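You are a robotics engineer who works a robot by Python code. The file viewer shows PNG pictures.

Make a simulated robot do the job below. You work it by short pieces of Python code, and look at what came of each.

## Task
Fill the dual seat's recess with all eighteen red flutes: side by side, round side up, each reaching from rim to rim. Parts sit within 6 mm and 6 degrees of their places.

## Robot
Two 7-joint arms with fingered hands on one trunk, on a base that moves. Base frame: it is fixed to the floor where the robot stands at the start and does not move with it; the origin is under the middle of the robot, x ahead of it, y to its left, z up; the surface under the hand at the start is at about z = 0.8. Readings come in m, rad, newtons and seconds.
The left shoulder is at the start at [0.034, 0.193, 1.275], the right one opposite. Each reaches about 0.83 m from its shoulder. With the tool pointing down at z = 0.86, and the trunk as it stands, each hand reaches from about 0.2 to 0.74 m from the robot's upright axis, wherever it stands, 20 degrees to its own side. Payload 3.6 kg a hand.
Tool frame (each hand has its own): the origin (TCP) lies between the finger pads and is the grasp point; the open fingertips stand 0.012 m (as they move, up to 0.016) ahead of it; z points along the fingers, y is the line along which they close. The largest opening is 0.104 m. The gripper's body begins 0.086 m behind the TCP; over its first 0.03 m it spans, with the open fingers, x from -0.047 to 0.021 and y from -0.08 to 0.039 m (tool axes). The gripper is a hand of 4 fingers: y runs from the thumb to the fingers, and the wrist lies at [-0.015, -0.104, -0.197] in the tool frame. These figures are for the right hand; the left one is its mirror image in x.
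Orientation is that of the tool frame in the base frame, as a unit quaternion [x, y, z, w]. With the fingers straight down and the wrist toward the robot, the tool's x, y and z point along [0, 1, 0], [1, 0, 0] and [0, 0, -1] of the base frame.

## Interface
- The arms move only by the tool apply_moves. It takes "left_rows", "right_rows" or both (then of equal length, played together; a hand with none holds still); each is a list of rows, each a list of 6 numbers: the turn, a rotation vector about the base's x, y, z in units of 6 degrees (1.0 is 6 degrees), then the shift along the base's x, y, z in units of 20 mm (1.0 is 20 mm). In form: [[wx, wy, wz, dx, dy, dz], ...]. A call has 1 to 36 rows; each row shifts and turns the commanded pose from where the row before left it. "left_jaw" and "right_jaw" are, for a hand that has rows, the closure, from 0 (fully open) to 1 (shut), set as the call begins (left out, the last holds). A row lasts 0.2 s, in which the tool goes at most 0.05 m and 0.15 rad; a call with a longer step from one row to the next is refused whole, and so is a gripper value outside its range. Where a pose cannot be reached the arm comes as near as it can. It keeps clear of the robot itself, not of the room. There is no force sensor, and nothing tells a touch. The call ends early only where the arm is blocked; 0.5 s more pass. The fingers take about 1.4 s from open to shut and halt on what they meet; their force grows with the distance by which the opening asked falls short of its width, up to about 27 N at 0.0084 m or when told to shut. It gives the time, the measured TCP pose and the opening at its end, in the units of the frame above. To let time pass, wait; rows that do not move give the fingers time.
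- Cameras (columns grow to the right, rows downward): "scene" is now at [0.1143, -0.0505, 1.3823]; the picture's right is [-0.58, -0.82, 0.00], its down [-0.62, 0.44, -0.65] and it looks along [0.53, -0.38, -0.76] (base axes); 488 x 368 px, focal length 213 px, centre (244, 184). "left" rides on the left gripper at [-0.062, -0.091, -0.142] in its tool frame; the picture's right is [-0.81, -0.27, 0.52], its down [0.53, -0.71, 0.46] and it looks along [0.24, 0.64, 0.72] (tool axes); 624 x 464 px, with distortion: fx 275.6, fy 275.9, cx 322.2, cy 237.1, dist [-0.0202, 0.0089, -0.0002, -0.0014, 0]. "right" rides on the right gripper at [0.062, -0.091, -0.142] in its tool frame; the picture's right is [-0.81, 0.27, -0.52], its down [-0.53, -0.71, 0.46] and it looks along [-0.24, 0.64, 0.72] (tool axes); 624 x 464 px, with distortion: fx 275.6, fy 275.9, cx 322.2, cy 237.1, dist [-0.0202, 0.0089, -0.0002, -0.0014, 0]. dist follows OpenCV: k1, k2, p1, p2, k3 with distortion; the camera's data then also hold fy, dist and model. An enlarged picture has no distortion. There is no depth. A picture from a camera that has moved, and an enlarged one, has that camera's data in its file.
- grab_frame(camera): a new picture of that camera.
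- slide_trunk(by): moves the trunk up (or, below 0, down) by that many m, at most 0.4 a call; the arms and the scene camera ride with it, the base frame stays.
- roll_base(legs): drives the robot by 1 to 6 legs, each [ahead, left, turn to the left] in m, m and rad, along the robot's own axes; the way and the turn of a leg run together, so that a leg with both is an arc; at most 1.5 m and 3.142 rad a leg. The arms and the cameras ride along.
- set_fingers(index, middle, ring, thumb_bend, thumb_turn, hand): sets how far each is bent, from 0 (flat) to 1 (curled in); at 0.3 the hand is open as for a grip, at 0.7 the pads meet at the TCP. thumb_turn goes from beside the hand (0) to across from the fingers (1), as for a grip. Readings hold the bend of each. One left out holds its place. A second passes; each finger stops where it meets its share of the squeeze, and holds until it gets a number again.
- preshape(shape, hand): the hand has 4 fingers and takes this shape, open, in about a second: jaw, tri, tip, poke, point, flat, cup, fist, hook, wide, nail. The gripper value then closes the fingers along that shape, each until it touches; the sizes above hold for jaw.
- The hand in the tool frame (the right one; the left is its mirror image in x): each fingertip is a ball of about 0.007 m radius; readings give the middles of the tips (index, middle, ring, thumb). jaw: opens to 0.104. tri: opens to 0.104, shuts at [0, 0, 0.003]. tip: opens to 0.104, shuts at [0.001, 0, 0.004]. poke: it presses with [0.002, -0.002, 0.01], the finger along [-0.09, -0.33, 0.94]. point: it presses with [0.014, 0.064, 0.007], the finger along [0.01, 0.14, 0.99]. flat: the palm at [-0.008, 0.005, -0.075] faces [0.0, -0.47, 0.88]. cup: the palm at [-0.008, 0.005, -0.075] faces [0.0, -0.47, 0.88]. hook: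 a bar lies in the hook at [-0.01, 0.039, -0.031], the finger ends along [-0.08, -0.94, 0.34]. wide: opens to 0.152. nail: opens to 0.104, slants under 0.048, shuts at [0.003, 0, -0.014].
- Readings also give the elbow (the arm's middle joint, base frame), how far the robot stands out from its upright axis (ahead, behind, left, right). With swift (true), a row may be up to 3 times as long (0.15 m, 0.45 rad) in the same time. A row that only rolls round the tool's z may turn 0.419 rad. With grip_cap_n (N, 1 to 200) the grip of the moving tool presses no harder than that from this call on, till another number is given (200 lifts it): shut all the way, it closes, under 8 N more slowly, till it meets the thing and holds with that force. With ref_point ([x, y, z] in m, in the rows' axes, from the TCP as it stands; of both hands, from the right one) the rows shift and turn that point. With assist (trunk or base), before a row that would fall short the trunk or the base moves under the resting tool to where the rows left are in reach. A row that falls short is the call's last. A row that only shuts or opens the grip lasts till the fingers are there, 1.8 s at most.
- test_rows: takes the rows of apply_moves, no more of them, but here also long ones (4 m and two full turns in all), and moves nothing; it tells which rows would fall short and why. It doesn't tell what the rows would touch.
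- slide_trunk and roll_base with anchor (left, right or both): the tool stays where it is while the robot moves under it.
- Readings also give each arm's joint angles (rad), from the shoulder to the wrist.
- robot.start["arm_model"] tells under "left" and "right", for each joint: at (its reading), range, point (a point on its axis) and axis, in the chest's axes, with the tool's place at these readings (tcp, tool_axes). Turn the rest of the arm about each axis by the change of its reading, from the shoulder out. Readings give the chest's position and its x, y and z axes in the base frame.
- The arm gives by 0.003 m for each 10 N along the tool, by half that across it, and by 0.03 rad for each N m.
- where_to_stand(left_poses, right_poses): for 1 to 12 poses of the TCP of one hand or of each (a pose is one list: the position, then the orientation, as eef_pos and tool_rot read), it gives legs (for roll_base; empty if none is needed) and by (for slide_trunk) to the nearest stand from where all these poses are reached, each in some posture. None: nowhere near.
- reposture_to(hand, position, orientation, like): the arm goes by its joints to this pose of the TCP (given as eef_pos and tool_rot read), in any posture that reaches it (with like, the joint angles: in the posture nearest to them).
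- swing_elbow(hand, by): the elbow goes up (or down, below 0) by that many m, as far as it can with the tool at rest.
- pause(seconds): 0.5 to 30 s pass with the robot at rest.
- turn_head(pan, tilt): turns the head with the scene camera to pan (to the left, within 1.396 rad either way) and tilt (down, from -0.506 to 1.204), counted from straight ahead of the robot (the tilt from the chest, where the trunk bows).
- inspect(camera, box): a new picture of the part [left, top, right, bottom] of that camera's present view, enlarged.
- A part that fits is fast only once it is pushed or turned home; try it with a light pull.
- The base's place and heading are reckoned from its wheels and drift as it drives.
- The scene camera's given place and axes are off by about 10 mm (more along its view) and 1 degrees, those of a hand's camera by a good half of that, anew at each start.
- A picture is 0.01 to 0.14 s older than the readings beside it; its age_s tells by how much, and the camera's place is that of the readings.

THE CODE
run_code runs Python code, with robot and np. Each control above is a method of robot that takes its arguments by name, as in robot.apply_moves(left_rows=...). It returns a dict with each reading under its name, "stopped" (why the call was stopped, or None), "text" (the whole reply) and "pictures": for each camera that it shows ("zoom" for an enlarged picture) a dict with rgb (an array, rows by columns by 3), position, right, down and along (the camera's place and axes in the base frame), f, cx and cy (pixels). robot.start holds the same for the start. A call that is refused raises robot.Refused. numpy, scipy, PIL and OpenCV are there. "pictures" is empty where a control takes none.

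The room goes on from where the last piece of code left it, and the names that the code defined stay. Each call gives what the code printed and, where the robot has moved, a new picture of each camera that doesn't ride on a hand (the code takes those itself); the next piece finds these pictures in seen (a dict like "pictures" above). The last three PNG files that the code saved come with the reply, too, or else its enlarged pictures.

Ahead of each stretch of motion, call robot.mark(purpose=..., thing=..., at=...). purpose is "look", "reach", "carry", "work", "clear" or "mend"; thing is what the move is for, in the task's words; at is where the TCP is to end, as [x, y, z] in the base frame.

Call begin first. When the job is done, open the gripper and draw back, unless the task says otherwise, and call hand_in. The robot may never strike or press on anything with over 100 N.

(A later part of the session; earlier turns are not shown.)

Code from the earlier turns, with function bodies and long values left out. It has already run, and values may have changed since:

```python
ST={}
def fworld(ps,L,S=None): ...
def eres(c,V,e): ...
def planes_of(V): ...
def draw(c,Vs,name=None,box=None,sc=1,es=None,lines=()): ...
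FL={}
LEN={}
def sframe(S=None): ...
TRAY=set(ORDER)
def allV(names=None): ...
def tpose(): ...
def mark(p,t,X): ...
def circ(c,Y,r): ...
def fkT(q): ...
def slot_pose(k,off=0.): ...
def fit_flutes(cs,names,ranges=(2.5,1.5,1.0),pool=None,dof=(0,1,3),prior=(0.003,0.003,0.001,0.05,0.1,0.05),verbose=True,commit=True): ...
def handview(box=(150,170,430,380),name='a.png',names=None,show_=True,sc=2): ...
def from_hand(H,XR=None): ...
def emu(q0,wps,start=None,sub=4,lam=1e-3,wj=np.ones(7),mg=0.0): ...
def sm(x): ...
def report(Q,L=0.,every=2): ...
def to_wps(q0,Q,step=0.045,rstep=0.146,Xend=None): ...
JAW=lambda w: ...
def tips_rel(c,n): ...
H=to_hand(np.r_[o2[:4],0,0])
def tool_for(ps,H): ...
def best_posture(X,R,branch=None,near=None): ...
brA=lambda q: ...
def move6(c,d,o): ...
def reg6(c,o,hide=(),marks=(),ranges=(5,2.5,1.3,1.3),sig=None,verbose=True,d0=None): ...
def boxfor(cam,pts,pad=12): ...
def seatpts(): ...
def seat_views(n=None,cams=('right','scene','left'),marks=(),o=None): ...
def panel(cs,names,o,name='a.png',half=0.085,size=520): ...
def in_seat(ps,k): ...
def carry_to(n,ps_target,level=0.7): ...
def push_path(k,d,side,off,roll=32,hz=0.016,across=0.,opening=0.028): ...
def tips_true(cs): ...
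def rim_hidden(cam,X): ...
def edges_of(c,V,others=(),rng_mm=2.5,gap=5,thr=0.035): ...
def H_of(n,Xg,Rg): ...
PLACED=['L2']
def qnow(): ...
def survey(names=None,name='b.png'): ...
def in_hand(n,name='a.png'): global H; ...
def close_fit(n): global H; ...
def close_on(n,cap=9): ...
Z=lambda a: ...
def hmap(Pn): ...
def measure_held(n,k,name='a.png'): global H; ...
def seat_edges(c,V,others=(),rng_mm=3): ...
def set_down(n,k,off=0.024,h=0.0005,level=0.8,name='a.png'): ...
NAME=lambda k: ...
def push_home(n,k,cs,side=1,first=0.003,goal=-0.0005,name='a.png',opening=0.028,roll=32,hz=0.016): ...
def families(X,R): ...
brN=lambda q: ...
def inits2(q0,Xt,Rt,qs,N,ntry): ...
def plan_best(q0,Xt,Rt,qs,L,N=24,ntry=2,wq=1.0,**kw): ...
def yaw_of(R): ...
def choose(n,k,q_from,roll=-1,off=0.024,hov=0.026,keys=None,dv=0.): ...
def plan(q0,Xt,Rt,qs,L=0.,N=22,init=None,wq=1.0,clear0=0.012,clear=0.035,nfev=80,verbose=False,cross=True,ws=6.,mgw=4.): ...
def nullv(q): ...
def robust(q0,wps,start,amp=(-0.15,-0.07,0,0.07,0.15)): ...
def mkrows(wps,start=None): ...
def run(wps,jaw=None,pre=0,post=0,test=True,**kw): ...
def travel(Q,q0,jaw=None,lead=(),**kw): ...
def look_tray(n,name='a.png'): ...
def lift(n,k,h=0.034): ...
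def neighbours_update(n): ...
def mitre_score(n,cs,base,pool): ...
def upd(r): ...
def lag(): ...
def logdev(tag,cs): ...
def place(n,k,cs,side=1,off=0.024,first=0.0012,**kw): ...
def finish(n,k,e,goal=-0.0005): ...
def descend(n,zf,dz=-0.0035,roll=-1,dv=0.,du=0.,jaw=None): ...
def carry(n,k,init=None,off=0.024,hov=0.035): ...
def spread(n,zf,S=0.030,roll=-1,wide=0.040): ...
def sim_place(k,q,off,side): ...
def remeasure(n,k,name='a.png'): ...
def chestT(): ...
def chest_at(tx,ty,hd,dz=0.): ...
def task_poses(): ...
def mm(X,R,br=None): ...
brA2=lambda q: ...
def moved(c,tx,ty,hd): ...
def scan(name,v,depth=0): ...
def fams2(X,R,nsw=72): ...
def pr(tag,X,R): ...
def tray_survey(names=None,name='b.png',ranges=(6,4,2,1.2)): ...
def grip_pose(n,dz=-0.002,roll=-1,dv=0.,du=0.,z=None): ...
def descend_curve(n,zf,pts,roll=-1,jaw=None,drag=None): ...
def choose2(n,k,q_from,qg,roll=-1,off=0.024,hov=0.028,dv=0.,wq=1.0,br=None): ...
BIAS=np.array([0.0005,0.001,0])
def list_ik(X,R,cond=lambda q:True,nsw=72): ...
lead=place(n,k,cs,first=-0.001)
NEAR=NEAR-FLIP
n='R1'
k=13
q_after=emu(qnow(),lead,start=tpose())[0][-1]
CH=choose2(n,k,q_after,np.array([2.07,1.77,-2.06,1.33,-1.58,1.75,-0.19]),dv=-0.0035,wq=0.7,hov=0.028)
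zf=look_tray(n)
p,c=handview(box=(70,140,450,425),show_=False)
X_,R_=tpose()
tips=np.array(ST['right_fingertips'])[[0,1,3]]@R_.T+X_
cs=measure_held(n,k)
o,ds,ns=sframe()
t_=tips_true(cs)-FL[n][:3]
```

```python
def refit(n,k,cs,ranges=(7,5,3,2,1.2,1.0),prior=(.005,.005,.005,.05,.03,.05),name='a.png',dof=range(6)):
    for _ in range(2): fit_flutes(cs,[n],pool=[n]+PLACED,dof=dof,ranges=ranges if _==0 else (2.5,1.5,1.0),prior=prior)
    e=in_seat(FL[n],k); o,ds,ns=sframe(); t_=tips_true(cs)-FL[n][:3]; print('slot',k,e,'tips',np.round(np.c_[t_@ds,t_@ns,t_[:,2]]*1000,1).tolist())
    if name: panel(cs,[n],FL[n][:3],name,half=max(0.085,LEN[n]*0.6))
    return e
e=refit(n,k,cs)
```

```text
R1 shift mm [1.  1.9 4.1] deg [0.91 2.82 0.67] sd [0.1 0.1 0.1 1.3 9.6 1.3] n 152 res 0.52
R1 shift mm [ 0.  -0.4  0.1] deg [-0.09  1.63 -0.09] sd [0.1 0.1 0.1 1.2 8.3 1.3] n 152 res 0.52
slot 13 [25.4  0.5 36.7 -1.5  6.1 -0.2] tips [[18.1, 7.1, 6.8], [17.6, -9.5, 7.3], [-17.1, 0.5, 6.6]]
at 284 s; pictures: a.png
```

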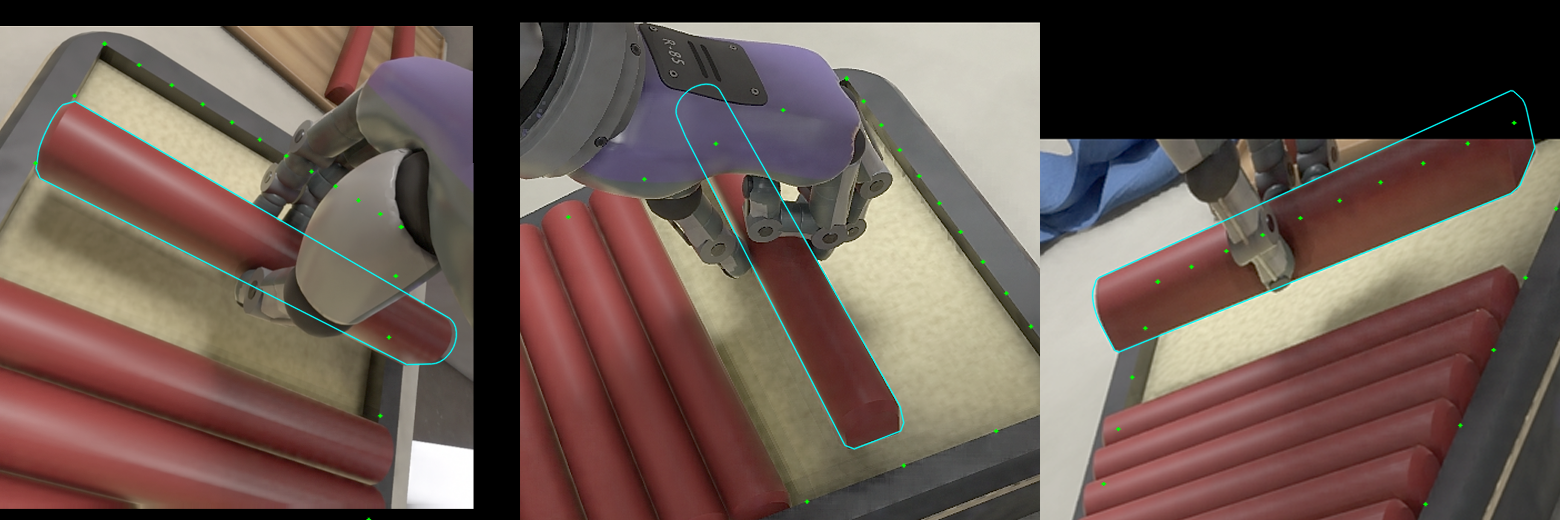

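```python
L0=LEN[n]; F0=FL[n].copy()
def fitcost(cs,n,ps,L,rg=1.5):
    V=fworld(ps,L); oth=[planes_of(fworld(FL[m],LEN[m])) for m in PLACED]; out=[]
    for c in cs:
        e_=edges_of(c,V,oth,rg); out.append((c['cam'],len(e_['I']),round(float(np.median(abs(eres(c,V,e_)))),2)) if e_ else (c['cam'],0))
    return out
for dL in (-0.0067,-0.003,0,0.003,0.0067):
    LEN[n]=L0+dL; FL[n]=F0.copy(); FL[n][4]=0.02
    fit_flutes(cs,[n],pool=[n]+PLACED,dof=range(6),ranges=(5,3,2,1.2),prior=(.005,.005,.005,.05,.01,.05),verbose=False)
    print(dL,in_seat(FL[n],k),fitcost(cs,n,FL[n],LEN[n]))
LEN[n]=L0; FL[n]=F0.copy(); FL[n][4]=0.02
fit_flutes(cs,[n],pool=[n]+PLACED,dof=range(6),ranges=(5,3,2,1.2),prior=(.005,.005,.005,.05,.01,.05))
panel(cs,[n],FL[n][:3],'a.png',half=0.115,size=800)
print(H)
```

```text
-0.0067 [23.8 -1.6 36.1 -1.4  0.2  0.3] [('right', 42, 0.25), ('scene', 33, 0.59), ('left', 60, 0.44)]
-0.003 [23.9  2.  36.5 -1.7  1.1 -0.2] [('right', 65, 0.27), ('scene', 21, 0.78), ('left', 72, 0.34)]
0 [24.   0.7 36.3 -1.6  0.8 -0.2] [('right', 54, 0.3), ('scene', 34, 0.5), ('left', 69, 0.3)]
0.003 [24.8 -0.8 36.  -0.9  1.1  0.2] [('right', 54, 0.36), ('scene', 23, 1.4), ('left', 61, 0.31)]
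0.0067 [23.8 -2.7 36.4 -1.6  0.8 -0.2] [('right', 52, 0.26), ('scene', 19, 0.52), ('left', 64, 0.31)]
R1 shift mm [-0.   1.4 -0.4] deg [-0.18 -0.37 -0.  ] sd [0.1 0.1 0.1 1.2 7.6 1.1] n 151 res 0.31
(array([-0.0029, -0.0017,  0.0153]), array([[-0.9984,  0.0549, -0.0122],
       [ 0.0545,  0.998 ,  0.0308],
       [ 0.0138,  0.0301, -0.9995]]))
at 284 s; pictures: none, as the robot has not moved
```

View /workdir/runs/start0/a.png

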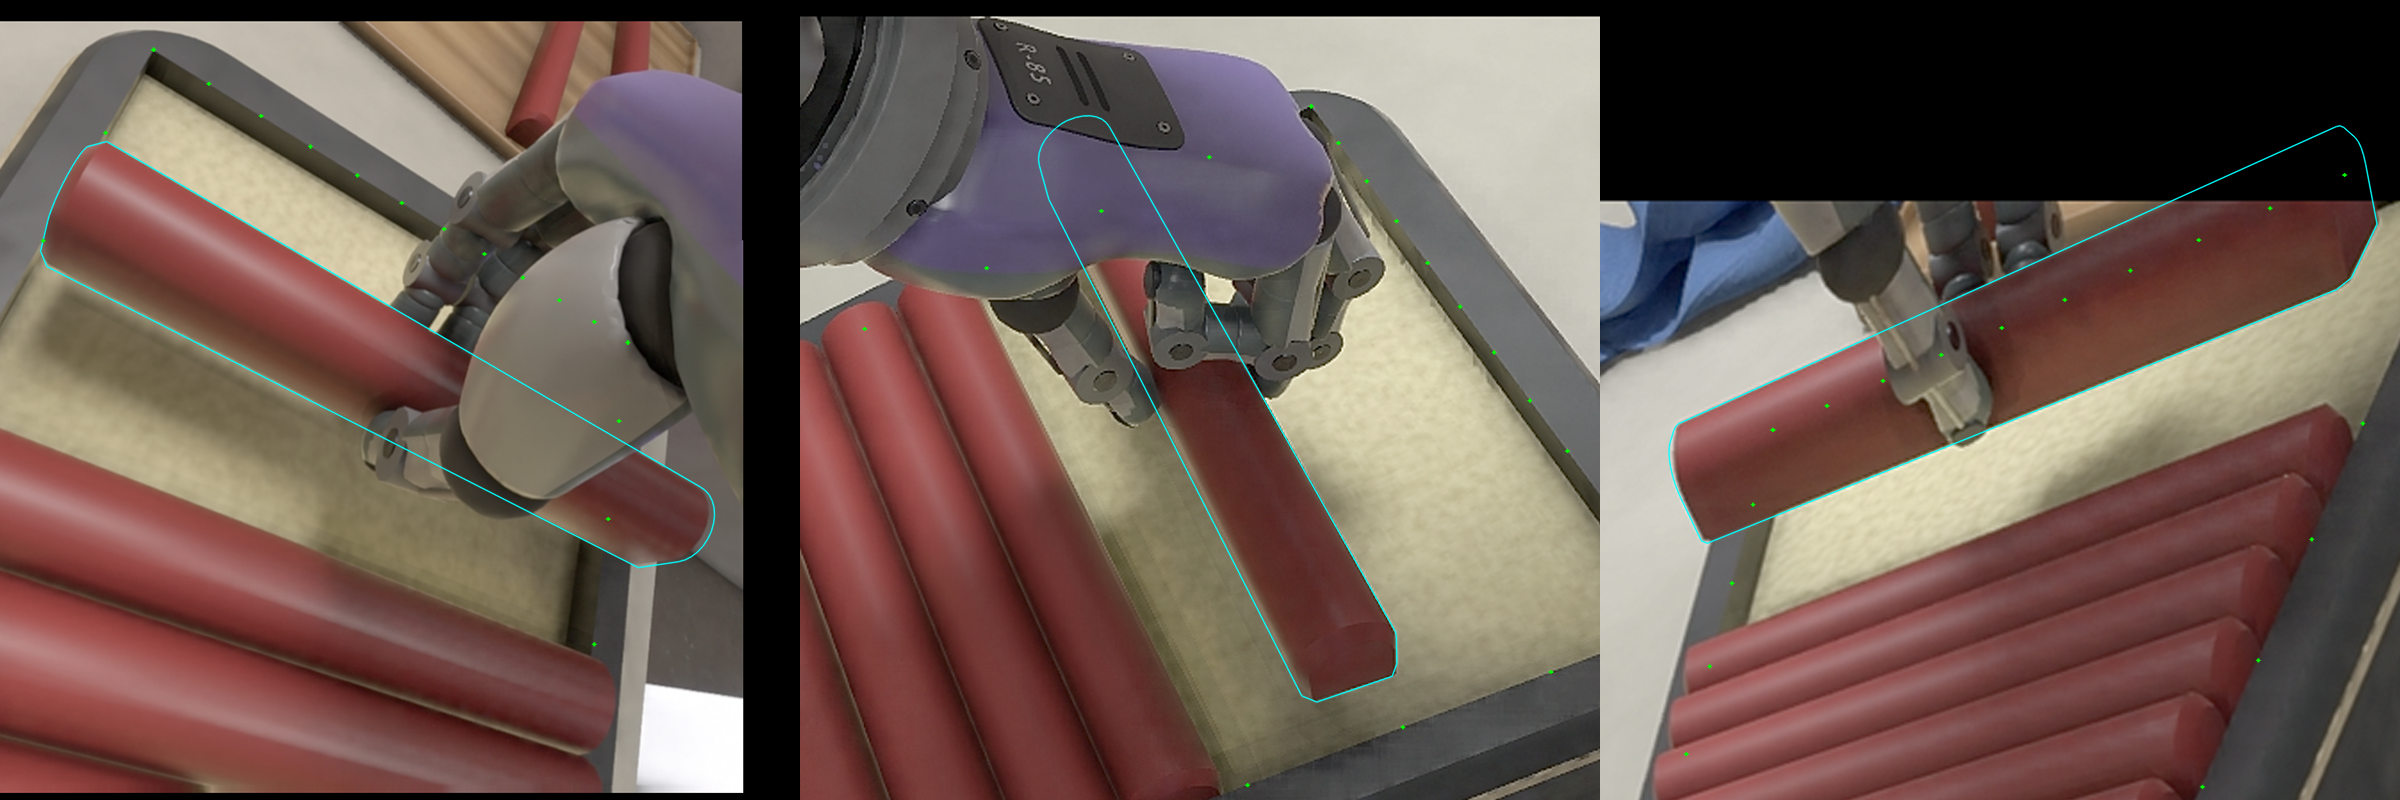

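```python
def measure_held(n,k,name='a.png'):
    assert ST['right_opening']>0.012,'slipped'
    FL[n]=from_hand(H); cs=seat_views(n,marks=PLACED[-3:]); FL[n][:3]+=cs[0]['d'][:3]
    refit(n,k,cs,ranges=(6,4,2.5,1.5),prior=(.004,.004,.004,.05,.012,.04),name=name); return cs
def set_down(n,k,off=0.024,h=0.0005,level=0.8,name='a.png'):
    tg=slot_pose(k,off); tg[2]+=h; X,R=carry_to(n,tg,level); z0=tpose()[0][2]-X[2]
    run([(X+[0,0,a],R) for a in (0.021,0.01,0.003,0) if a<z0-0.003])
    FL[n]=tg.copy(); cs=seat_views(n,marks=PLACED[-3:])
    refit(n,k,cs,ranges=(5,3,2,1.2),prior=(.004,.004,.003,.05,.012,.04),name=name); return cs
lead=place(n,k,cs,first=-0.0015)
```

```text
true-commanded hover [-3.4 -3.2 -2.6]
t 285.7 T [ 0.6356 -0.1281  0.8667] yaw -82.83 z [-0.0032 -0.0194 -0.9998] open 0.019 q [2.248, 0.367, -2.124, 1.89, -1.527, 1.723, 0.031] elbow [ 0.62 -0.28  1.2 ]
right reg mm/mrad [-1.1 -2.7 -1.2 -2.5  0.8  1. ] n 177 res 0.24
scene reg mm/mrad [ 0.1  0.   0.   0.1  0.  -0.2] n 128 res 0.04
left reg mm/mrad [ 1.1 -0.   0.  -0.   0.4  0.1] n 80 res 0.08
R1 shift mm [ 1.7  0.2 -0.3] deg [-2.18 -0.45  0.13] sd [ 0.1  0.2  0.1  1.4 11.   1.6] n 116 res 0.25
R1 shift mm [ 0.   0.1 -0. ] deg [ 0.05 -0.51  0.03] sd [ 0.1  0.2  0.1  1.4 10.8  1.5] n 123 res 0.24
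slot 13 [24.   1.7  0.2 -2.1 -1.   0.2] tips [[20.1, 8.2, 8.7], [19.6, -9.8, 10.4], [-15.4, 2.6, 10.4]]
true-commanded down [-1.1 -2.4 -0.1]
t 288.4 T [ 0.6303 -0.1056  0.8813] yaw -80.08 z [-0.0959  0.5171 -0.8506] open 0.0275 q [2.269, 0.771, -2.002, 2.117, -1.611, 1.337, -0.157] elbow [ 0.59 -0.4   1.2 ]
right reg mm/mrad [-1.4 -0.3 -0.9  1.7  0.6  0.6] n 166 res 0.12
scene reg mm/mrad [-0.4 -0.  -0.1  0.   0.1 -0. ] n 91 res 0.04
left reg mm/mrad [ 1.1 -0.1 -0.   0.   0.5  0.1] n 97 res 0.09
R1 shift mm [0.2 1.3 0. ] deg [-0.27  0.    0.  ] sd [0.1 0.  0.6] n 162 res 0.56
pushed 13 [-2.7  0.5  0.  -0.3  0.   0. ] tips [[19.7, 8.4, 14.7], [21.1, -8.6, 13.8], [-16.0, -0.0, 37.9]]
true-commanded pushed [-0.5 -0.4 -0.7]
at 288 s; pictures: scene, a.png
```

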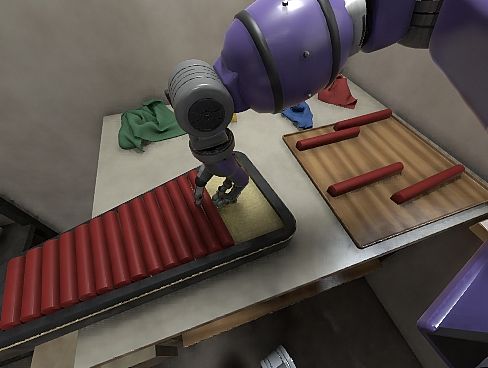

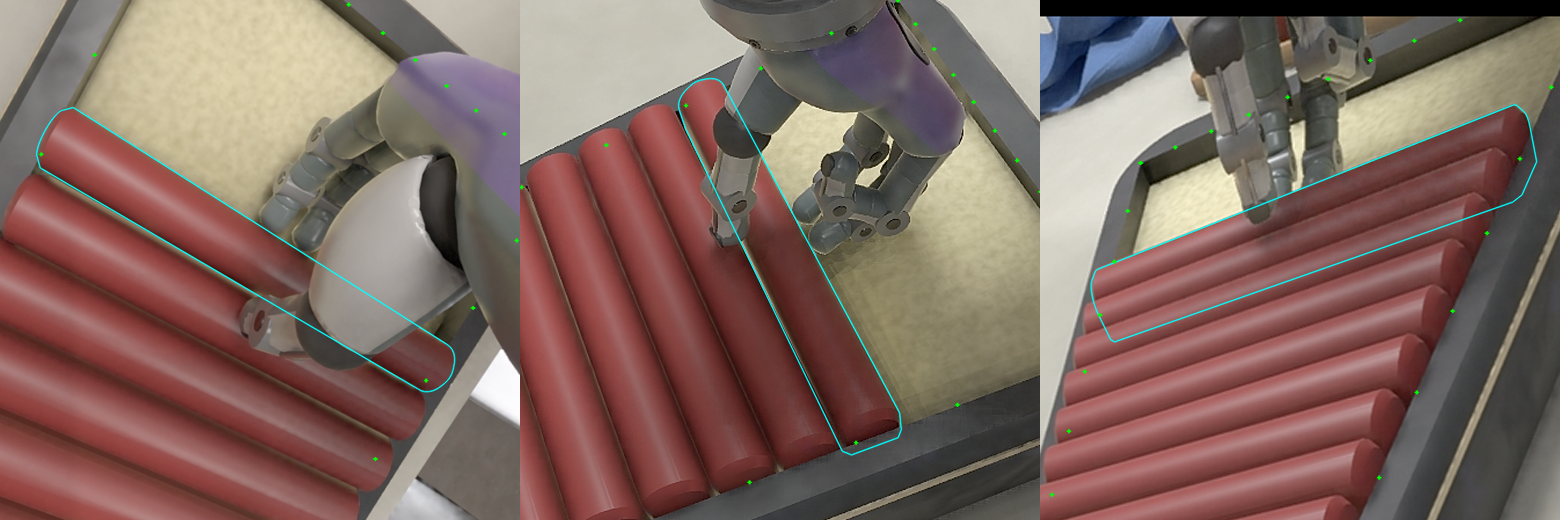

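```python
n='L8'; k=14
q_after=emu(qnow(),lead,start=tpose())[0][-1]
CH=choose(n,k,q_after,hov=0.028)
assert CH[0][1]==(1,-1,-1)
mark('reach',NAME(k),grip_pose(n)[0])
travel(CH[0][3],q_after,lead=lead,jaw=JAW(0.033))
survey(name='b.png'); zf=look_tray(n); print(zf,np.round(lag()*1000,1),ST['right_fingertips'])
```

```text
place posture [ 2.43  0.43 -2.2   2.02 -1.47  1.67 -0.03] 0.33
(1, 0, 1) cost 13.0 15.9 rows 41 42 turn 274 pick [-0.25  2.12 -0.31  1.6   2.33  0.11 -0.02] m 0.45 place [ 2.35  0.48 -2.1   2.02 -1.52  1.77 -0.02]
(-1, -1, -1) cost 14.2 20.1 rows 34 37 turn -67 pick [-0.29  2.18 -0.35  1.6  -1.06 -0.17 -2.84] m 0.16 place [ 2.23  0.53 -1.96  2.02 -1.59  1.9  -0.02]
(-1, 0, -1) cost 10.0 10.5 rows 38 38 turn 271 pick [-0.2   2.03 -0.26  1.6   0.09 -0.07  2.13] m 0.53 place [ 2.25  0.52 -1.98  2.02 -1.58  1.88 -0.02]
(1, -1, -1) cost 2.4 6.9 rows 12 24 turn -82 pick [ 2.35  1.58 -2.31  1.6  -1.96  0.5  -2.58] m 0.26 place [ 2.28  0.51 -2.02  2.02 -1.56  1.85 -0.02]
(-1, 0, 1) cost 7.9 13.1 rows 37 39 turn 277 pick [ 2.08  1.58 -2.04  1.6   1.18 -0.5   0.56] m 0.52 place [ 2.4   0.45 -2.16  2.02 -1.49  1.71 -0.02]
rows 14 emu err 0.0001 end [ 2.42  1.63 -2.26  1.64 -1.93  0.61 -2.66]
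t 291.8 T [ 0.7782 -0.5029  0.8492] yaw 0.1 z [ 0.0167  0.0033 -0.9999] open 0.0307 q [2.246, 1.604, -2.135, 1.616, -1.911, 0.565, -2.649] elbow [ 0.41 -0.56  1.15]
seat check [ 0.   0.  -0.1  0.   0.  -0.1] {0: [-0.2, -0.2, 0.4], 1: [-0.3, 0.0, 0.0], 2: [-0.3, 0.6, 0.5], 3: [-0.5, -0.0, 0.2], 4: [-1.0, 0.5, 0.1], 5: [-1.5, 0.5, -0.0], 6: [-1.4, -0.8, 0.6], 7: [-1.0, 0.7, -0.2], 8: [-0.5, -0.2, 0.5], 9: [-0.9, -0.8, 0.7], 10: [-1.5, 0.3, 0.5], 11: [-0.6, -0.1, 0.1], 12: [-3.1, -0.2, 0.2], 13: [-3.0, 0.6, -0.3]}
L8 shift mm [ 0.1  0.  -0.3] deg [-0.03  0.    0.  ] sd [0.1 0.1 0.1 1. ] n 65 res 0.12
tips (along, across, over the round centre) mm [[-7.1, 23.6, 22.7], [11.3, 24.6, 24.0], [2.1, -22.5, 23.5]]
0.8067107480155671 [-1.9  2.4  2.4] [[0.0093, 0.0226, 0.0048], [-0.009, 0.0237, 0.0035], [-0.0244, -0.0081, -0.0559], [0.0001, -0.0234, 0.0032]]
at 292 s; pictures: scene, b.png, a.png
```

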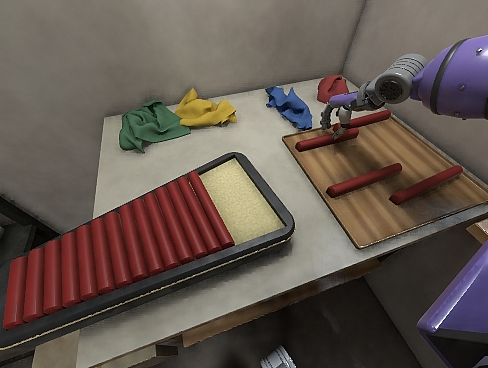

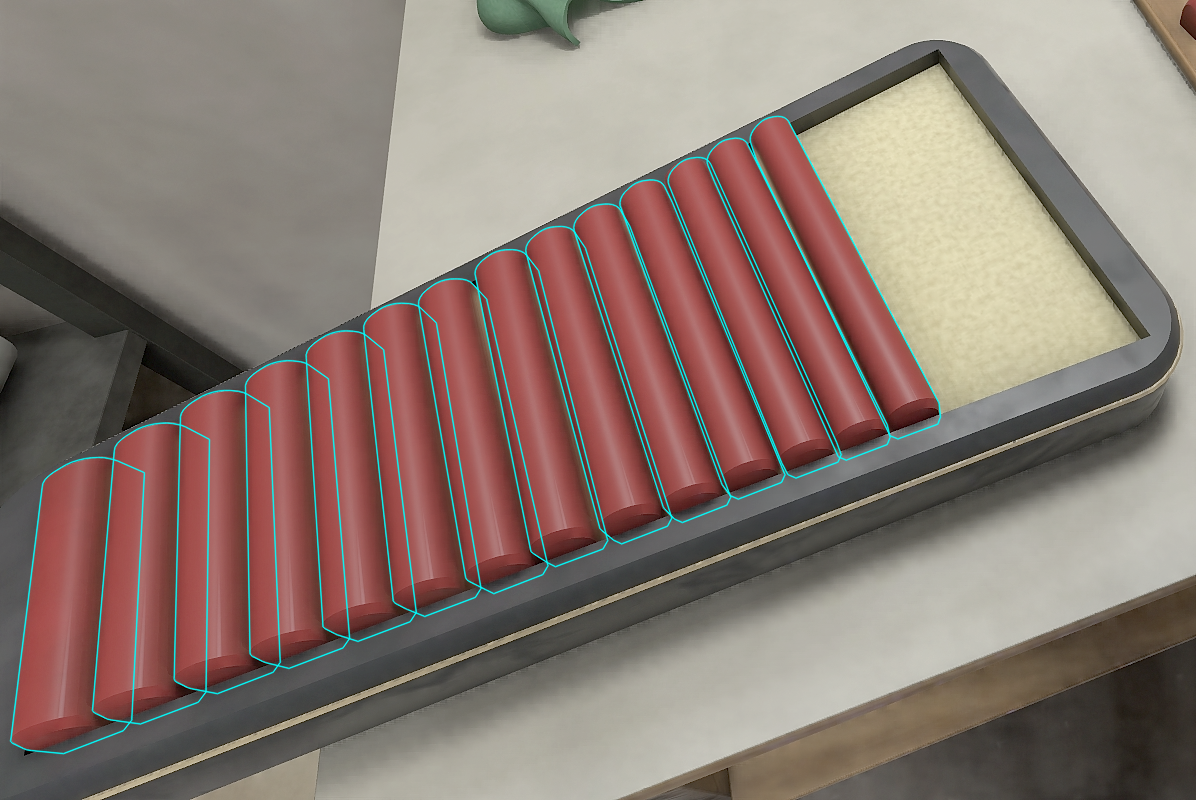

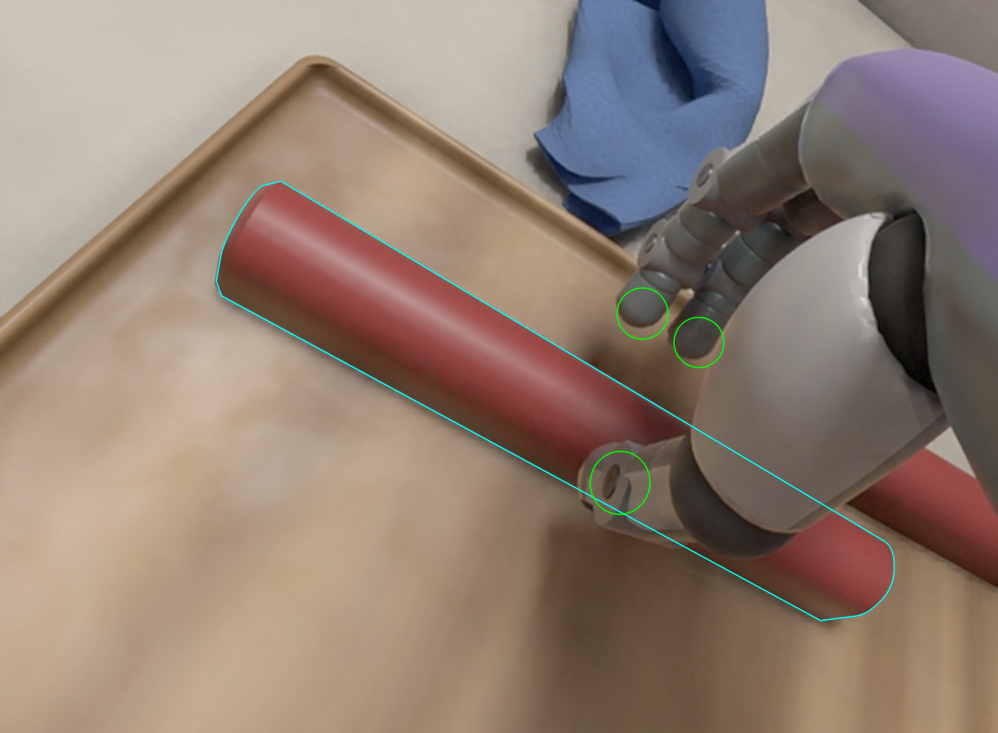

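```python
FL['L7']=slot_pose(11,-0.0023)
def carry(n,k,init=None,off=0.024,hov=0.035,br=None,extra=(),dry=False):
    Xp_,Rp_=tool_for(slot_pose(k,off),H); Xp_=Xp_+[0,0,hov]+BIAS; Rp_=Z(-0.5)@Rp_; qsP=best_posture(Xp_,Rp_,br or (brN if n in NEAR else brA)); q0=qnow()
    s=np.arange(1,25)[:,None]/24; ins=[i for i in (init,*extra) if i is not None]+[q0+(qsP-q0)*s]
    out=sorted([plan(q0,Xp_,Rp_,qsP,L=LEN[n],N=len(i),init=i,clear0=-0.006,clear=0.028,wq=1.5) for i in ins],key=lambda a:a[3])
    print('carry cost',[round(o_[3],1) for o_ in out],'rows',len(to_wps(q0,out[0][0])[0]))
    if dry: return out[0][0]
    travel(out[0][0],q0)
dz=descend(n,zf,dz=-0.004)
assert dz<-0.0015
close_on(n); lift(n,k)
Qc=carry(n,k,CH[0][4],extra=[CH[0][3][::-1].copy()],dry=True); report(Qc,LEN[n],every=3)
```

```text
t 292.9 T [ 0.7768 -0.4994  0.8229] yaw 0.01 z [ 0.0194  0.0038 -0.9998] open 0.0307 q [2.182, 1.564, -2.173, 1.59, -1.97, 0.473, -2.559] elbow [ 0.42 -0.56  1.16]
L8 shift mm [-0.4 -0.2  0.6] deg [0.07 0.   0.  ] sd [0.2 0.1 0.3 1.1] n 51 res 0.15
tips (along, across, over the round centre) mm [[-11.7, 22.9, -4.1], [6.6, 23.9, -2.9], [-2.7, -23.2, -3.5]]
dz -2.8 lag [-0.3 -0.  -0.3]
t 294.2 T [ 0.7769 -0.4996  0.8226] yaw 0.01 z [ 0.0194  0.0038 -0.9998] open 0.0188 q [2.18, 1.562, -2.173, 1.588, -1.97, 0.471, -2.557] elbow [ 0.42 -0.56  1.16]
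L8 shift mm [-0. -0.  0.] deg [0.02 0.   0.  ] sd [0.2 0.1 0.3 1.3] n 49 res 0.16
tips (along, across, over the round centre) mm [[-11.2, 18.6, -3.8], [6.0, 18.3, -4.6], [-3.3, -17.0, -3.5]]
t 295.3 T [ 0.7766 -0.5008  0.856 ] yaw 0.01 z [ 0.0194  0.0038 -0.9998] open 0.0189 q [2.224, 1.618, -2.087, 1.642, -1.923, 0.593, -2.641] elbow [ 0.4  -0.56  1.15]
L8 shift mm [-0.6  0.7  0.1] deg [-0.83 -0.89 -0.85] sd [ 0.2  0.2  0.3  3.2 10.7  4.8] n 91 res 0.18
in hand [-0.0016 -0.0022  0.0151] opening 0.0189
carry cost [np.float64(2.1), np.float64(2.1), np.float64(6.8)] rows 12
0 [ 0.781 -0.486  0.859] yaw -3 z [-0.02  0.01 -1.  ] clr 0.006 q [ 2.23  1.57 -2.08  1.65 -1.95  0.67 -2.53] el [ 0.42 -0.56  1.16]
3 [ 0.79  -0.441  0.867] yaw -12 z [-0.13  0.06 -0.99] clr 0.022 q [ 2.25  1.44 -2.07  1.65 -1.95  0.87 -2.26] el [ 0.45 -0.54  1.16]
6 [ 0.79  -0.392  0.879] yaw -23 z [-0.21  0.11 -0.97] clr 0.037 q [ 2.28  1.31 -2.05  1.68 -1.92  1.07 -1.98] el [ 0.49 -0.52  1.17]
9 [ 0.778 -0.341  0.893] yaw -34 z [-0.23  0.17 -0.96] clr 0.031 q [ 2.3   1.21 -2.04  1.74 -1.89  1.25 -1.67] el [ 0.51 -0.5   1.18]
12 [ 0.758 -0.292  0.907] yaw -46 z [-0.22  0.21 -0.95] clr 0.045 q [ 2.32  1.11 -2.02  1.83 -1.86  1.41 -1.33] el [ 0.53 -0.48  1.2 ]
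15 [ 0.73  -0.246  0.917] yaw -57 z [-0.17  0.21 -0.96] clr 0.046 q [ 2.33  0.99 -2.01  1.92 -1.8   1.56 -0.96] el [ 0.56 -0.45  1.2 ]
18 [ 0.697 -0.205  0.919] yaw -68 z [-0.11  0.17 -0.98] clr 0.028 q [ 2.32  0.84 -2.    1.98 -1.72  1.68 -0.59] el [ 0.58 -0.41  1.21]
21 [ 0.662 -0.172  0.911] yaw -77 z [-0.05  0.07 -1.  ] clr 0.018 q [ 2.28  0.65 -2.    2.01 -1.64  1.79 -0.23] el [ 0.6  -0.36  1.21]
23 [ 0.639 -0.154  0.902] yaw -81 z [ 0.02 -0.03 -1.  ] clr 0.009 q [ 2.24  0.5  -2.02  2.01 -1.59  1.86  0.01] el [ 0.62 -0.32  1.2 ]
at 295 s; pictures: scene, b.png
```

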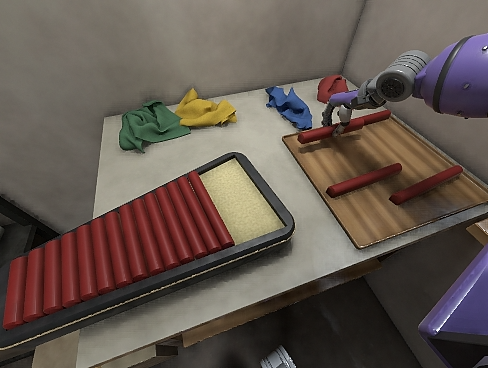

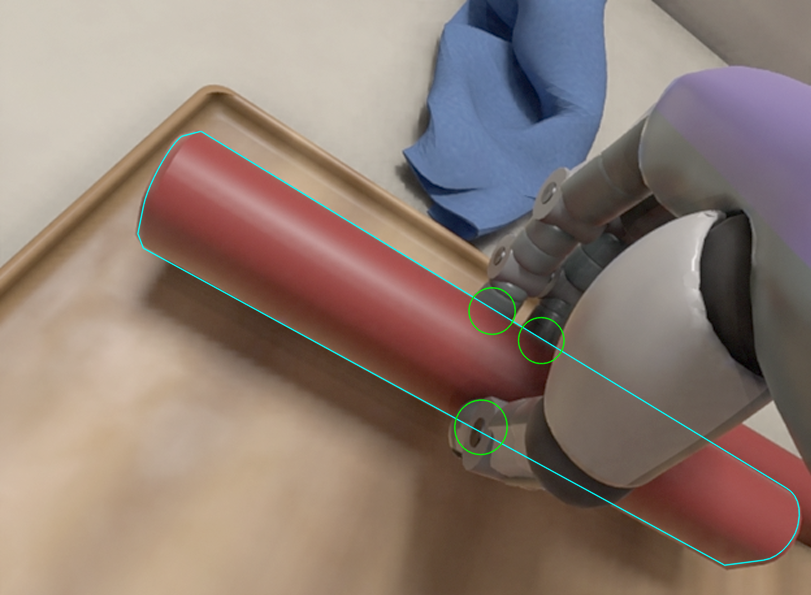

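```python
travel(Qc,qnow())
cs=measure_held(n,k); print(np.round(lag()*1000,1))
```

```text
rows 12 emu err 0.0 end [ 2.22  0.51 -1.99  2.01 -1.61  1.89  0.01]
t 298.2 T [ 0.6391 -0.1529  0.9019] yaw -80.97 z [ 0.0212 -0.0315 -0.9993] open 0.0191 q [2.307, 0.475, -2.075, 2.0, -1.548, 1.808, 0.0] elbow [ 0.61 -0.31  1.22]
right reg mm/mrad [-1.6 -1.4  1.1  0.3  1.1 -0. ] n 214 res 0.22
scene reg mm/mrad [ 0.   0.2  0.   0.  -0.1 -0.1] n 84 res 0.04
left reg mm/mrad [ 1.  -0.3  0.1 -0.   0.3 -0. ] n 30 res 0.17
L8 shift mm [ 0.5  0.2 -1.3] deg [ 0.7  -0.42  0.23] sd [0.1 0.1 0.1 1.1 8.5 1.1] n 161 res 0.24
L8 shift mm [-0.1  0.1  0. ] deg [-0.01 -0.25 -0.02] sd [0.1 0.1 0.1 1.2 9.1 1.2] n 143 res 0.15
slot 14 [22.6  0.  35.   0.1 -0.7  0.1] tips [[18.6, 9.8, 12.6], [18.4, -7.0, 13.5], [-16.4, 1.8, 12.8]]
[-1.1 -0.2  0.3]
at 298 s; pictures: scene, a.png
```

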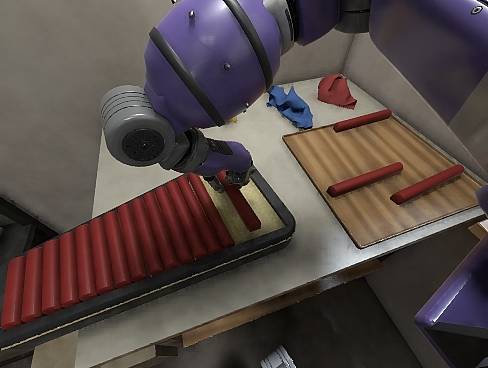

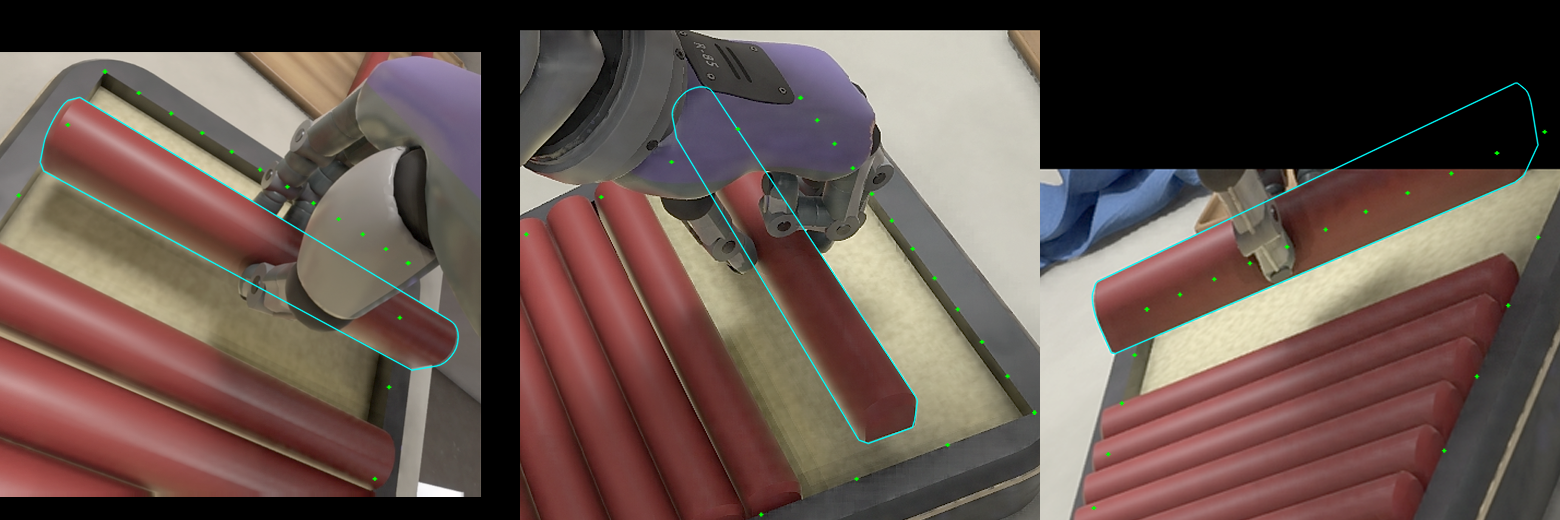

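```python
lead=place(n,k,cs,first=-0.0015)
n='R9'; k=15
q_after=emu(qnow(),lead,start=tpose())[0][-1]
Xg,Rg=grip_pose(n); list_ik(Xg,Rg,lambda q:q[0]>1.2,nsw=48)
Xp_,Rp_=tool_for(slot_pose(k,0.025),H_of(n,Xg,Rg)); print('place'); list_ik(Xp_+[0,0,0.035],Rp_,lambda q:q[0]>0.8,nsw=48)
```

```text
true-commanded hover [-0.5 -1.2  0.8]
t 299.3 T [ 0.6392 -0.1547  0.8679] yaw -80.72 z [ 0.0196 -0.0402 -0.999 ] open 0.0182 q [2.236, 0.456, -2.112, 1.969, -1.614, 1.772, 0.016] elbow [ 0.62 -0.3   1.2 ]
right reg mm/mrad [-1.5 -1.5 -0.2 -1.9  1.6 -1.6] n 202 res 0.29
scene reg mm/mrad [ 0.1  0.1 -0.  -0.  -0.   0. ] n 69 res 0.06
left reg mm/mrad [ 0.8  0.1  0.  -0.   0.2  0.1] n 40 res 0.09
L8 shift mm [-0.4 -0.5 -0.1] deg [ 1.04 -0.12  0.38] sd [ 0.1  0.2  0.1  1.5 11.   1.9] n 114 res 0.23
L8 shift mm [ 0.1  0.  -0. ] deg [-0.06 -0.15 -0.1 ] sd [ 0.1  0.2  0.1  1.6 11.1  2. ] n 107 res 0.24
slot 14 [24.4 -0.4  0.4  1.  -0.3  0.3] tips [[18.7, 10.2, 12.1], [18.6, -6.6, 13.1], [-16.3, 2.0, 12.1]]
true-commanded down [-0.1 -2.2  0.5]
t 302.2 T [ 0.6341 -0.1316  0.8819] yaw -80.28 z [-0.0912  0.5238 -0.847 ] open 0.0272 q [2.243, 0.873, -1.974, 2.143, -1.642, 1.368, -0.22] elbow [ 0.58 -0.43  1.19]
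right reg mm/mrad [-0.5 -0.3 -0.7 -1.2  1.8  0.3] n 200 res 0.17
scene reg mm/mrad [ 0.1  0.2  0.   0.  -0.  -0.1] n 61 res 0.05
left reg mm/mrad [ 1.1  0.1  0.1 -0.   0.4  0.2] n 81 res 0.07
L8 shift mm [-0.4  0.6  0. ] deg [0.51 0.   0.  ] sd [0.1 0.  0.5] n 166 res 0.35
pushed 14 [-2.2 -0.3  0.   0.5  0.   0. ] tips [[19.7, 10.5, 14.8], [19.2, -7.1, 15.3], [-16.4, 1.7, 38.7]]
true-commanded pushed [-0.3 -0.4 -0.5]
wrist dist 0.595
[ 1.98  1.19 -2.48  0.52  0.    0.67  2.04] 0.09 [ 0.51 -0.51  1.13]
[ 1.92  1.22 -2.29  0.52 -0.17  0.67  2.09] 0.27 [ 0.5  -0.51  1.12]
[ 1.84  1.24 -2.09  0.52 -0.33  0.68  2.15] 0.48 [ 0.5  -0.51  1.12]
[ 1.84  1.24 -2.09  0.52  2.81 -0.68 -0.99] 0.06 [ 0.5  -0.51  1.12]
[ 1.74  1.25 -1.88  0.52 -0.5   0.69  2.2 ] 0.49 [ 0.49 -0.51  1.11]
[ 1.74  1.25 -1.88  0.52  2.64 -0.69 -0.94] 0.22 [ 0.49 -0.51  1.11]
[ 1.64  1.26 -1.65  0.52 -0.66  0.71  2.24] 0.49 [ 0.49 -0.52  1.11]
[ 1.64  1.26 -1.65  0.52  2.48 -0.71 -0.9 ] 0.38 [ 0.49 -0.52  1.11]
[ 1.54  1.26 -1.43  0.52 -0.82  0.74  2.28] 0.49 [ 0.49 -0.52  1.1 ]
[ 1.54  1.26 -1.43  0.52  2.33 -0.74 -0.86] 0.49 [ 0.49 -0.52  1.1 ]
[ 1.44  1.25 -1.2   0.52 -0.97  0.76  2.32] 0.49 [ 0.49 -0.52  1.1 ]
[ 1.44  1.25 -1.2   0.52  2.18 -0.76 -0.83] 0.49 [ 0.49 -0.52  1.1 ]
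[ 1.35  1.23 -0.99  0.52 -1.11  0.79  2.34] 0.49 [ 0.48 -0.52  1.09]
[ 1.35  1.23 -0.99  0.52  2.03 -0.79 -0.8 ] 0.49 [ 0.48 -0.52  1.09]
[ 1.27  1.21 -0.8   0.52 -1.25  0.83  2.36] 0.49 [ 0.48 -0.51  1.08]
[ 1.27  1.21 -0.8   0.52  1.89 -0.83 -0.78] 0.49 [ 0.48 -0.51  1.08]
[ 1.22  1.19 -0.62  0.52 -1.38  0.86  2.37] 0.49 [ 0.48 -0.51  1.08]
[ 1.22  1.19 -0.62  0.52  1.76 -0.86 -0.77] 0.49 [ 0.48 -0.51  1.08]
place
wrist dist 0.371
[ 2.67  1.08 -2.55  2.01 -0.79  0.67  1.96] 0.02 [ 0.52 -0.49  1.23]
[ 2.67  1.08 -2.55  2.01  2.35 -0.67 -1.18] 0.02 [ 0.52 -0.49  1.23]
[ 2.51  1.17 -2.33  2.01 -0.94  0.75  2.07] 0.24 [ 0.51 -0.5   1.21]
[ 2.51  1.17 -2.33  2.01  2.2  -0.75 -1.07] 0.24 [ 0.51 -0.5   1.21]
[ 2.27  1.23 -2.03  2.01 -1.06  0.85  2.16] 0.5 [ 0.51 -0.51  1.18]
[ 2.27  1.23 -2.03  2.01  2.08 -0.85 -0.98] 0.5 [ 0.51 -0.51  1.18]
[ 1.96  1.26 -1.65  2.01 -1.17  0.95  2.22] 0.5 [ 0.5  -0.51  1.15]
[ 1.96  1.26 -1.65  2.01  1.98 -0.95 -0.92] 0.5 [ 0.5  -0.51  1.15]
[ 1.62  1.24 -1.25  2.01 -1.25  1.06  2.27] 0.5 [ 0.5  -0.51  1.11]
[ 1.62  1.24 -1.25  2.01  1.89 -1.06 -0.87] 0.5 [ 0.5  -0.51  1.11]
[ 1.35  1.19 -0.92  2.01 -1.33  1.17  2.3 ] 0.5 [ 0.49 -0.51  1.08]
[ 1.35  1.19 -0.92  2.01  1.81 -1.17 -0.84] 0.5 [ 0.49 -0.51  1.08]
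[ 1.16  1.12 -0.67  2.01 -1.41  1.28  2.33] 0.5 [ 0.49 -0.5   1.06]
[ 1.16  1.12 -0.67  2.01  1.74 -1.28 -0.81] 0.5 [ 0.49 -0.5   1.06]
[ 1.04  1.03 -0.49  2.01 -1.47  1.39  2.34] 0.5 [ 0.48 -0.49  1.03]
[ 1.04  1.03 -0.49  2.01  1.67 -1.39 -0.8 ] 0.5 [ 0.48 -0.49  1.03]
[ 0.96  0.93 -0.35  2.01 -1.54  1.51  2.35] 0.5 [ 0.48 -0.47  1.  ]
[ 0.96  0.93 -0.35  2.01  1.6  -1.51 -0.79] 0.5 [ 0.48 -0.47  1.  ]
[ 0.91  0.83 -0.23  2.01 -1.6   1.62  2.35] 0.38 [ 0.48 -0.45  0.98]
[ 0.91  0.83 -0.23  2.01  1.54 -1.62 -0.79] 0.38 [ 0.48 -0.45  0.98]
[ 0.88  0.72 -0.14  2.01 -1.67  1.74  2.34] 0.27 [ 0.47 -0.43  0.95]
[ 0.88  0.72 -0.14  2.01  1.47 -1.74 -0.8 ] 0.27 [ 0.47 -0.43  0.95]
[ 0.87  0.62 -0.05  2.01 -1.74  1.85  2.33] 0.16 [ 0.47 -0.41  0.93]
[ 0.87  0.62 -0.05  2.01  1.41 -1.85 -0.81] 0.16 [ 0.47 -0.41  0.93]
[ 0.87  0.51  0.02  2.01 -1.81  1.96  2.3 ] 0.05 [ 0.47 -0.38  0.92]
[ 0.87  0.51  0.02  2.01  1.33 -1.96 -0.84] 0.05 [ 0.47 -0.38  0.92]
at 302 s; pictures: scene, a.png
```

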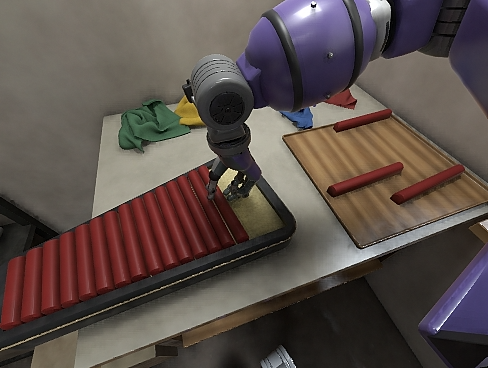

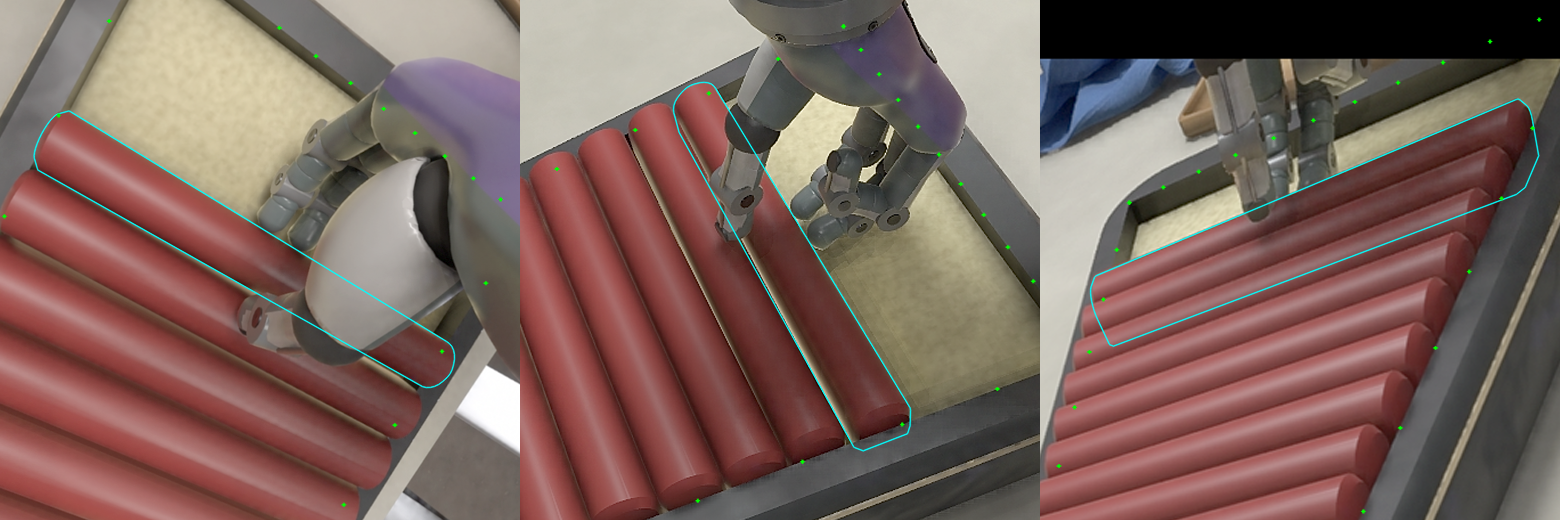

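```python
brN2=lambda q:q[5]>0 and q[4]<0 and q[6]>1.5 and q[0]>1.5
Xg,Rg=grip_pose(n,roll=-7); list_ik(Xg,Rg,lambda q:q[0]>1.5 and q[5]>0,nsw=48)
CH=choose2(n,k,q_after,np.array([1.9,1.3,-2.05,0.75,-0.45,0.55,2.25]),roll=-7,off=0.025,wq=0.7,hov=0.028,br=brN2)
report(CH[0][3],every=3); report(CH[0][4],LEN[n],every=3)
```

```text
wrist dist 0.585
[ 2.07  1.27 -2.53  0.68  0.17  0.54  1.84] 0.03 [ 0.49 -0.52  1.14]
[ 1.97  1.3  -2.31  0.68 -0.03  0.54  1.93] 0.25 [ 0.48 -0.53  1.13]
[ 1.83  1.33 -2.06  0.68 -0.22  0.54  2.02] 0.51 [ 0.48 -0.53  1.13]
[ 1.66  1.34 -1.77  0.68 -0.42  0.56  2.1 ] 0.65 [ 0.47 -0.53  1.12]
cost 6.7 2.2 rows 35 13 turn 91 hover [ 2.01  1.39 -2.13  0.77 -0.41  0.55  2.16] pick [ 1.84  1.33 -2.07  0.68 -0.22  0.54  2.02] m 0.5 place [ 2.25  1.27 -2.03  1.98 -0.92  0.82  1.99]
0 [ 0.642 -0.161  0.904] yaw -91 z [-0.01  0.47 -0.88] clr 0.014 q [ 2.3   0.91 -1.97  2.13 -1.55  1.48 -0.1 ] el [ 0.57 -0.43  1.2 ]
3 [ 0.661 -0.222  0.91 ] yaw -127 z [ 0.14  0.25 -0.96] clr 0.034 q [ 2.33  0.92 -2.01  1.96 -1.37  1.63  0.3 ] el [ 0.57 -0.44  1.2 ]
6 [ 0.68  -0.285  0.909] yaw -162 z [ 0.17  0.08 -0.98] clr 0.07 q [ 2.32  1.01 -2.04  1.73 -1.19  1.67  0.59] el [ 0.55 -0.46  1.2 ]
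9 [ 0.7   -0.347  0.902] yaw -198 z [ 0.12 -0.03 -0.99] clr 0.076 q [ 2.3   1.13 -2.05  1.49 -1.04  1.63  0.84] el [ 0.53 -0.49  1.18]
12 [ 0.722 -0.409  0.895] yaw -234 z [ 0.07 -0.06 -1.  ] clr 0.069 q [ 2.26  1.24 -2.06  1.26 -0.9   1.53  1.09] el [ 0.5  -0.51  1.17]
15 [ 0.746 -0.473  0.886] yaw -269 z [ 0.02 -0.06 -1.  ] clr 0.06 q [ 2.22  1.33 -2.06  1.07 -0.77  1.36  1.36] el [ 0.48 -0.53  1.16]
18 [ 0.773 -0.54   0.877] yaw 57 z [ 0.01 -0.02 -1.  ] clr 0.042 q [ 2.17  1.4  -2.07  0.94 -0.64  1.11  1.63] el [ 0.46 -0.54  1.16]
21 [ 0.801 -0.611  0.863] yaw 24 z [ 0.06  0.01 -1.  ] clr 0.015 q [ 2.09  1.41 -2.1   0.83 -0.51  0.79  1.94] el [ 0.46 -0.54  1.15]
23 [ 0.82  -0.658  0.851] yaw 2 z [ 0.12  0.01 -0.99] clr 0.004 q [ 2.01  1.39 -2.13  0.77 -0.41  0.55  2.16] el [ 0.46 -0.54  1.14]
0 [ 0.816 -0.625  0.859] yaw 9 z [ 0.1   0.04 -0.99] clr -0.005 q [ 2.11  1.43 -2.15  0.89 -0.53  0.59  2.19] el [ 0.45 -0.54  1.15]
3 [ 0.8   -0.555  0.867] yaw 23 z [ 0.07  0.05 -1.  ] clr 0.003 q [ 2.23  1.51 -2.14  1.15 -0.77  0.65  2.21] el [ 0.43 -0.55  1.15]
6 [ 0.78  -0.498  0.878] yaw 36 z [ 0.05  0.04 -1.  ] clr 0.015 q [ 2.28  1.56 -2.1   1.35 -0.92  0.73  2.23] el [ 0.42 -0.56  1.15]
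9 [ 0.758 -0.442  0.889] yaw 47 z [ 0.03  0.04 -1.  ] clr 0.048 q [ 2.31  1.58 -2.07  1.52 -1.01  0.81  2.23] el [ 0.41 -0.56  1.15]
12 [ 0.735 -0.386  0.901] yaw 59 z [ 0.02  0.04 -1.  ] clr 0.061 q [ 2.33  1.57 -2.05  1.66 -1.04  0.87  2.21] el [ 0.42 -0.56  1.16]
15 [ 0.711 -0.33   0.912] yaw 70 z [ 0.01  0.04 -1.  ] clr 0.054 q [ 2.34  1.53 -2.04  1.78 -1.04  0.91  2.19] el [ 0.43 -0.56  1.16]
18 [ 0.686 -0.274  0.917] yaw 82 z [-0.01  0.06 -1.  ] clr 0.028 q [ 2.34  1.46 -2.04  1.88 -1.    0.91  2.14] el [ 0.45 -0.55  1.17]
21 [ 0.66  -0.218  0.91 ] yaw -267 z [-0.01  0.09 -1.  ] clr 0.018 q [ 2.29  1.35 -2.04  1.95 -0.96  0.86  2.06] el [ 0.48 -0.53  1.17]
23 [ 0.641 -0.181  0.903] yaw -260 z [-0.02  0.12 -0.99] clr 0.013 q [ 2.25  1.27 -2.03  1.98 -0.92  0.82  1.99] el [ 0.5  -0.52  1.17]
at 302 s; pictures: none, as the robot has not moved
```

```python
mark('reach',NAME(k),grip_pose(n)[0])
travel(CH[0][3],q_after,lead=lead)
survey(name=None); zf=look_tray(n); print(zf,np.round(lag()*1000,1),ST['right_fingertips'],chestT()[0])
```

```text
rows 35 emu err 0.0001 end [ 2.01  1.39 -2.14  0.77 -0.41  0.55  2.15]
t 309.5 T [ 0.8191 -0.6579  0.851 ] yaw 2.23 z [ 0.1233  0.0107 -0.9923] open 0.0272 q [1.967, 1.395, -2.073, 0.771, -0.433, 0.555, 2.164] elbow [ 0.46 -0.54  1.14]
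seat check [ 0.  -0.  -0.   0.  -0.  -0.1] {0: [-0.2, -0.3, 0.4], 1: [-0.2, 0.1, 0.0], 2: [-0.3, 0.5, 0.6], 3: [-0.5, 0.0, 0.2], 4: [-0.9, 0.5, 0.1], 5: [-1.5, 0.5, -0.0], 6: [-1.4, -0.8, 0.7], 7: [-1.0, 0.8, -0.2], 8: [-0.5, -0.2, 0.5], 9: [-0.9, -0.8, 0.7], 10: [-1.6, 0.3, 0.4], 11: [-2.2, 0.1, 0.0], 12: [-3.1, -0.2, 0.1], 13: [-3.0, 0.5, -0.3], 14: [-2.2, -0.2, 0.5]}
R9 shift mm [ 0.1 -0.1 -0.1] deg [-0.  0.  0.] sd [0.1 0.1 0.1 0.7] n 82 res 0.18
tips (along, across, over the round centre) mm [[12.7, -20.8, 27.2], [-4.9, -20.1, 27.2], [3.8, 22.3, 22.8]]
0.8069323203040553 [ 0.7 -0.2  0.5] [[0.0095, 0.0213, 0.0042], [-0.0081, 0.0206, 0.004], [-0.0251, -0.0067, -0.0553], [0.0006, -0.022, 0.0032]] [ 0.2426 -0.0841  1.1714]
at 310 s; pictures: scene, a.png
```

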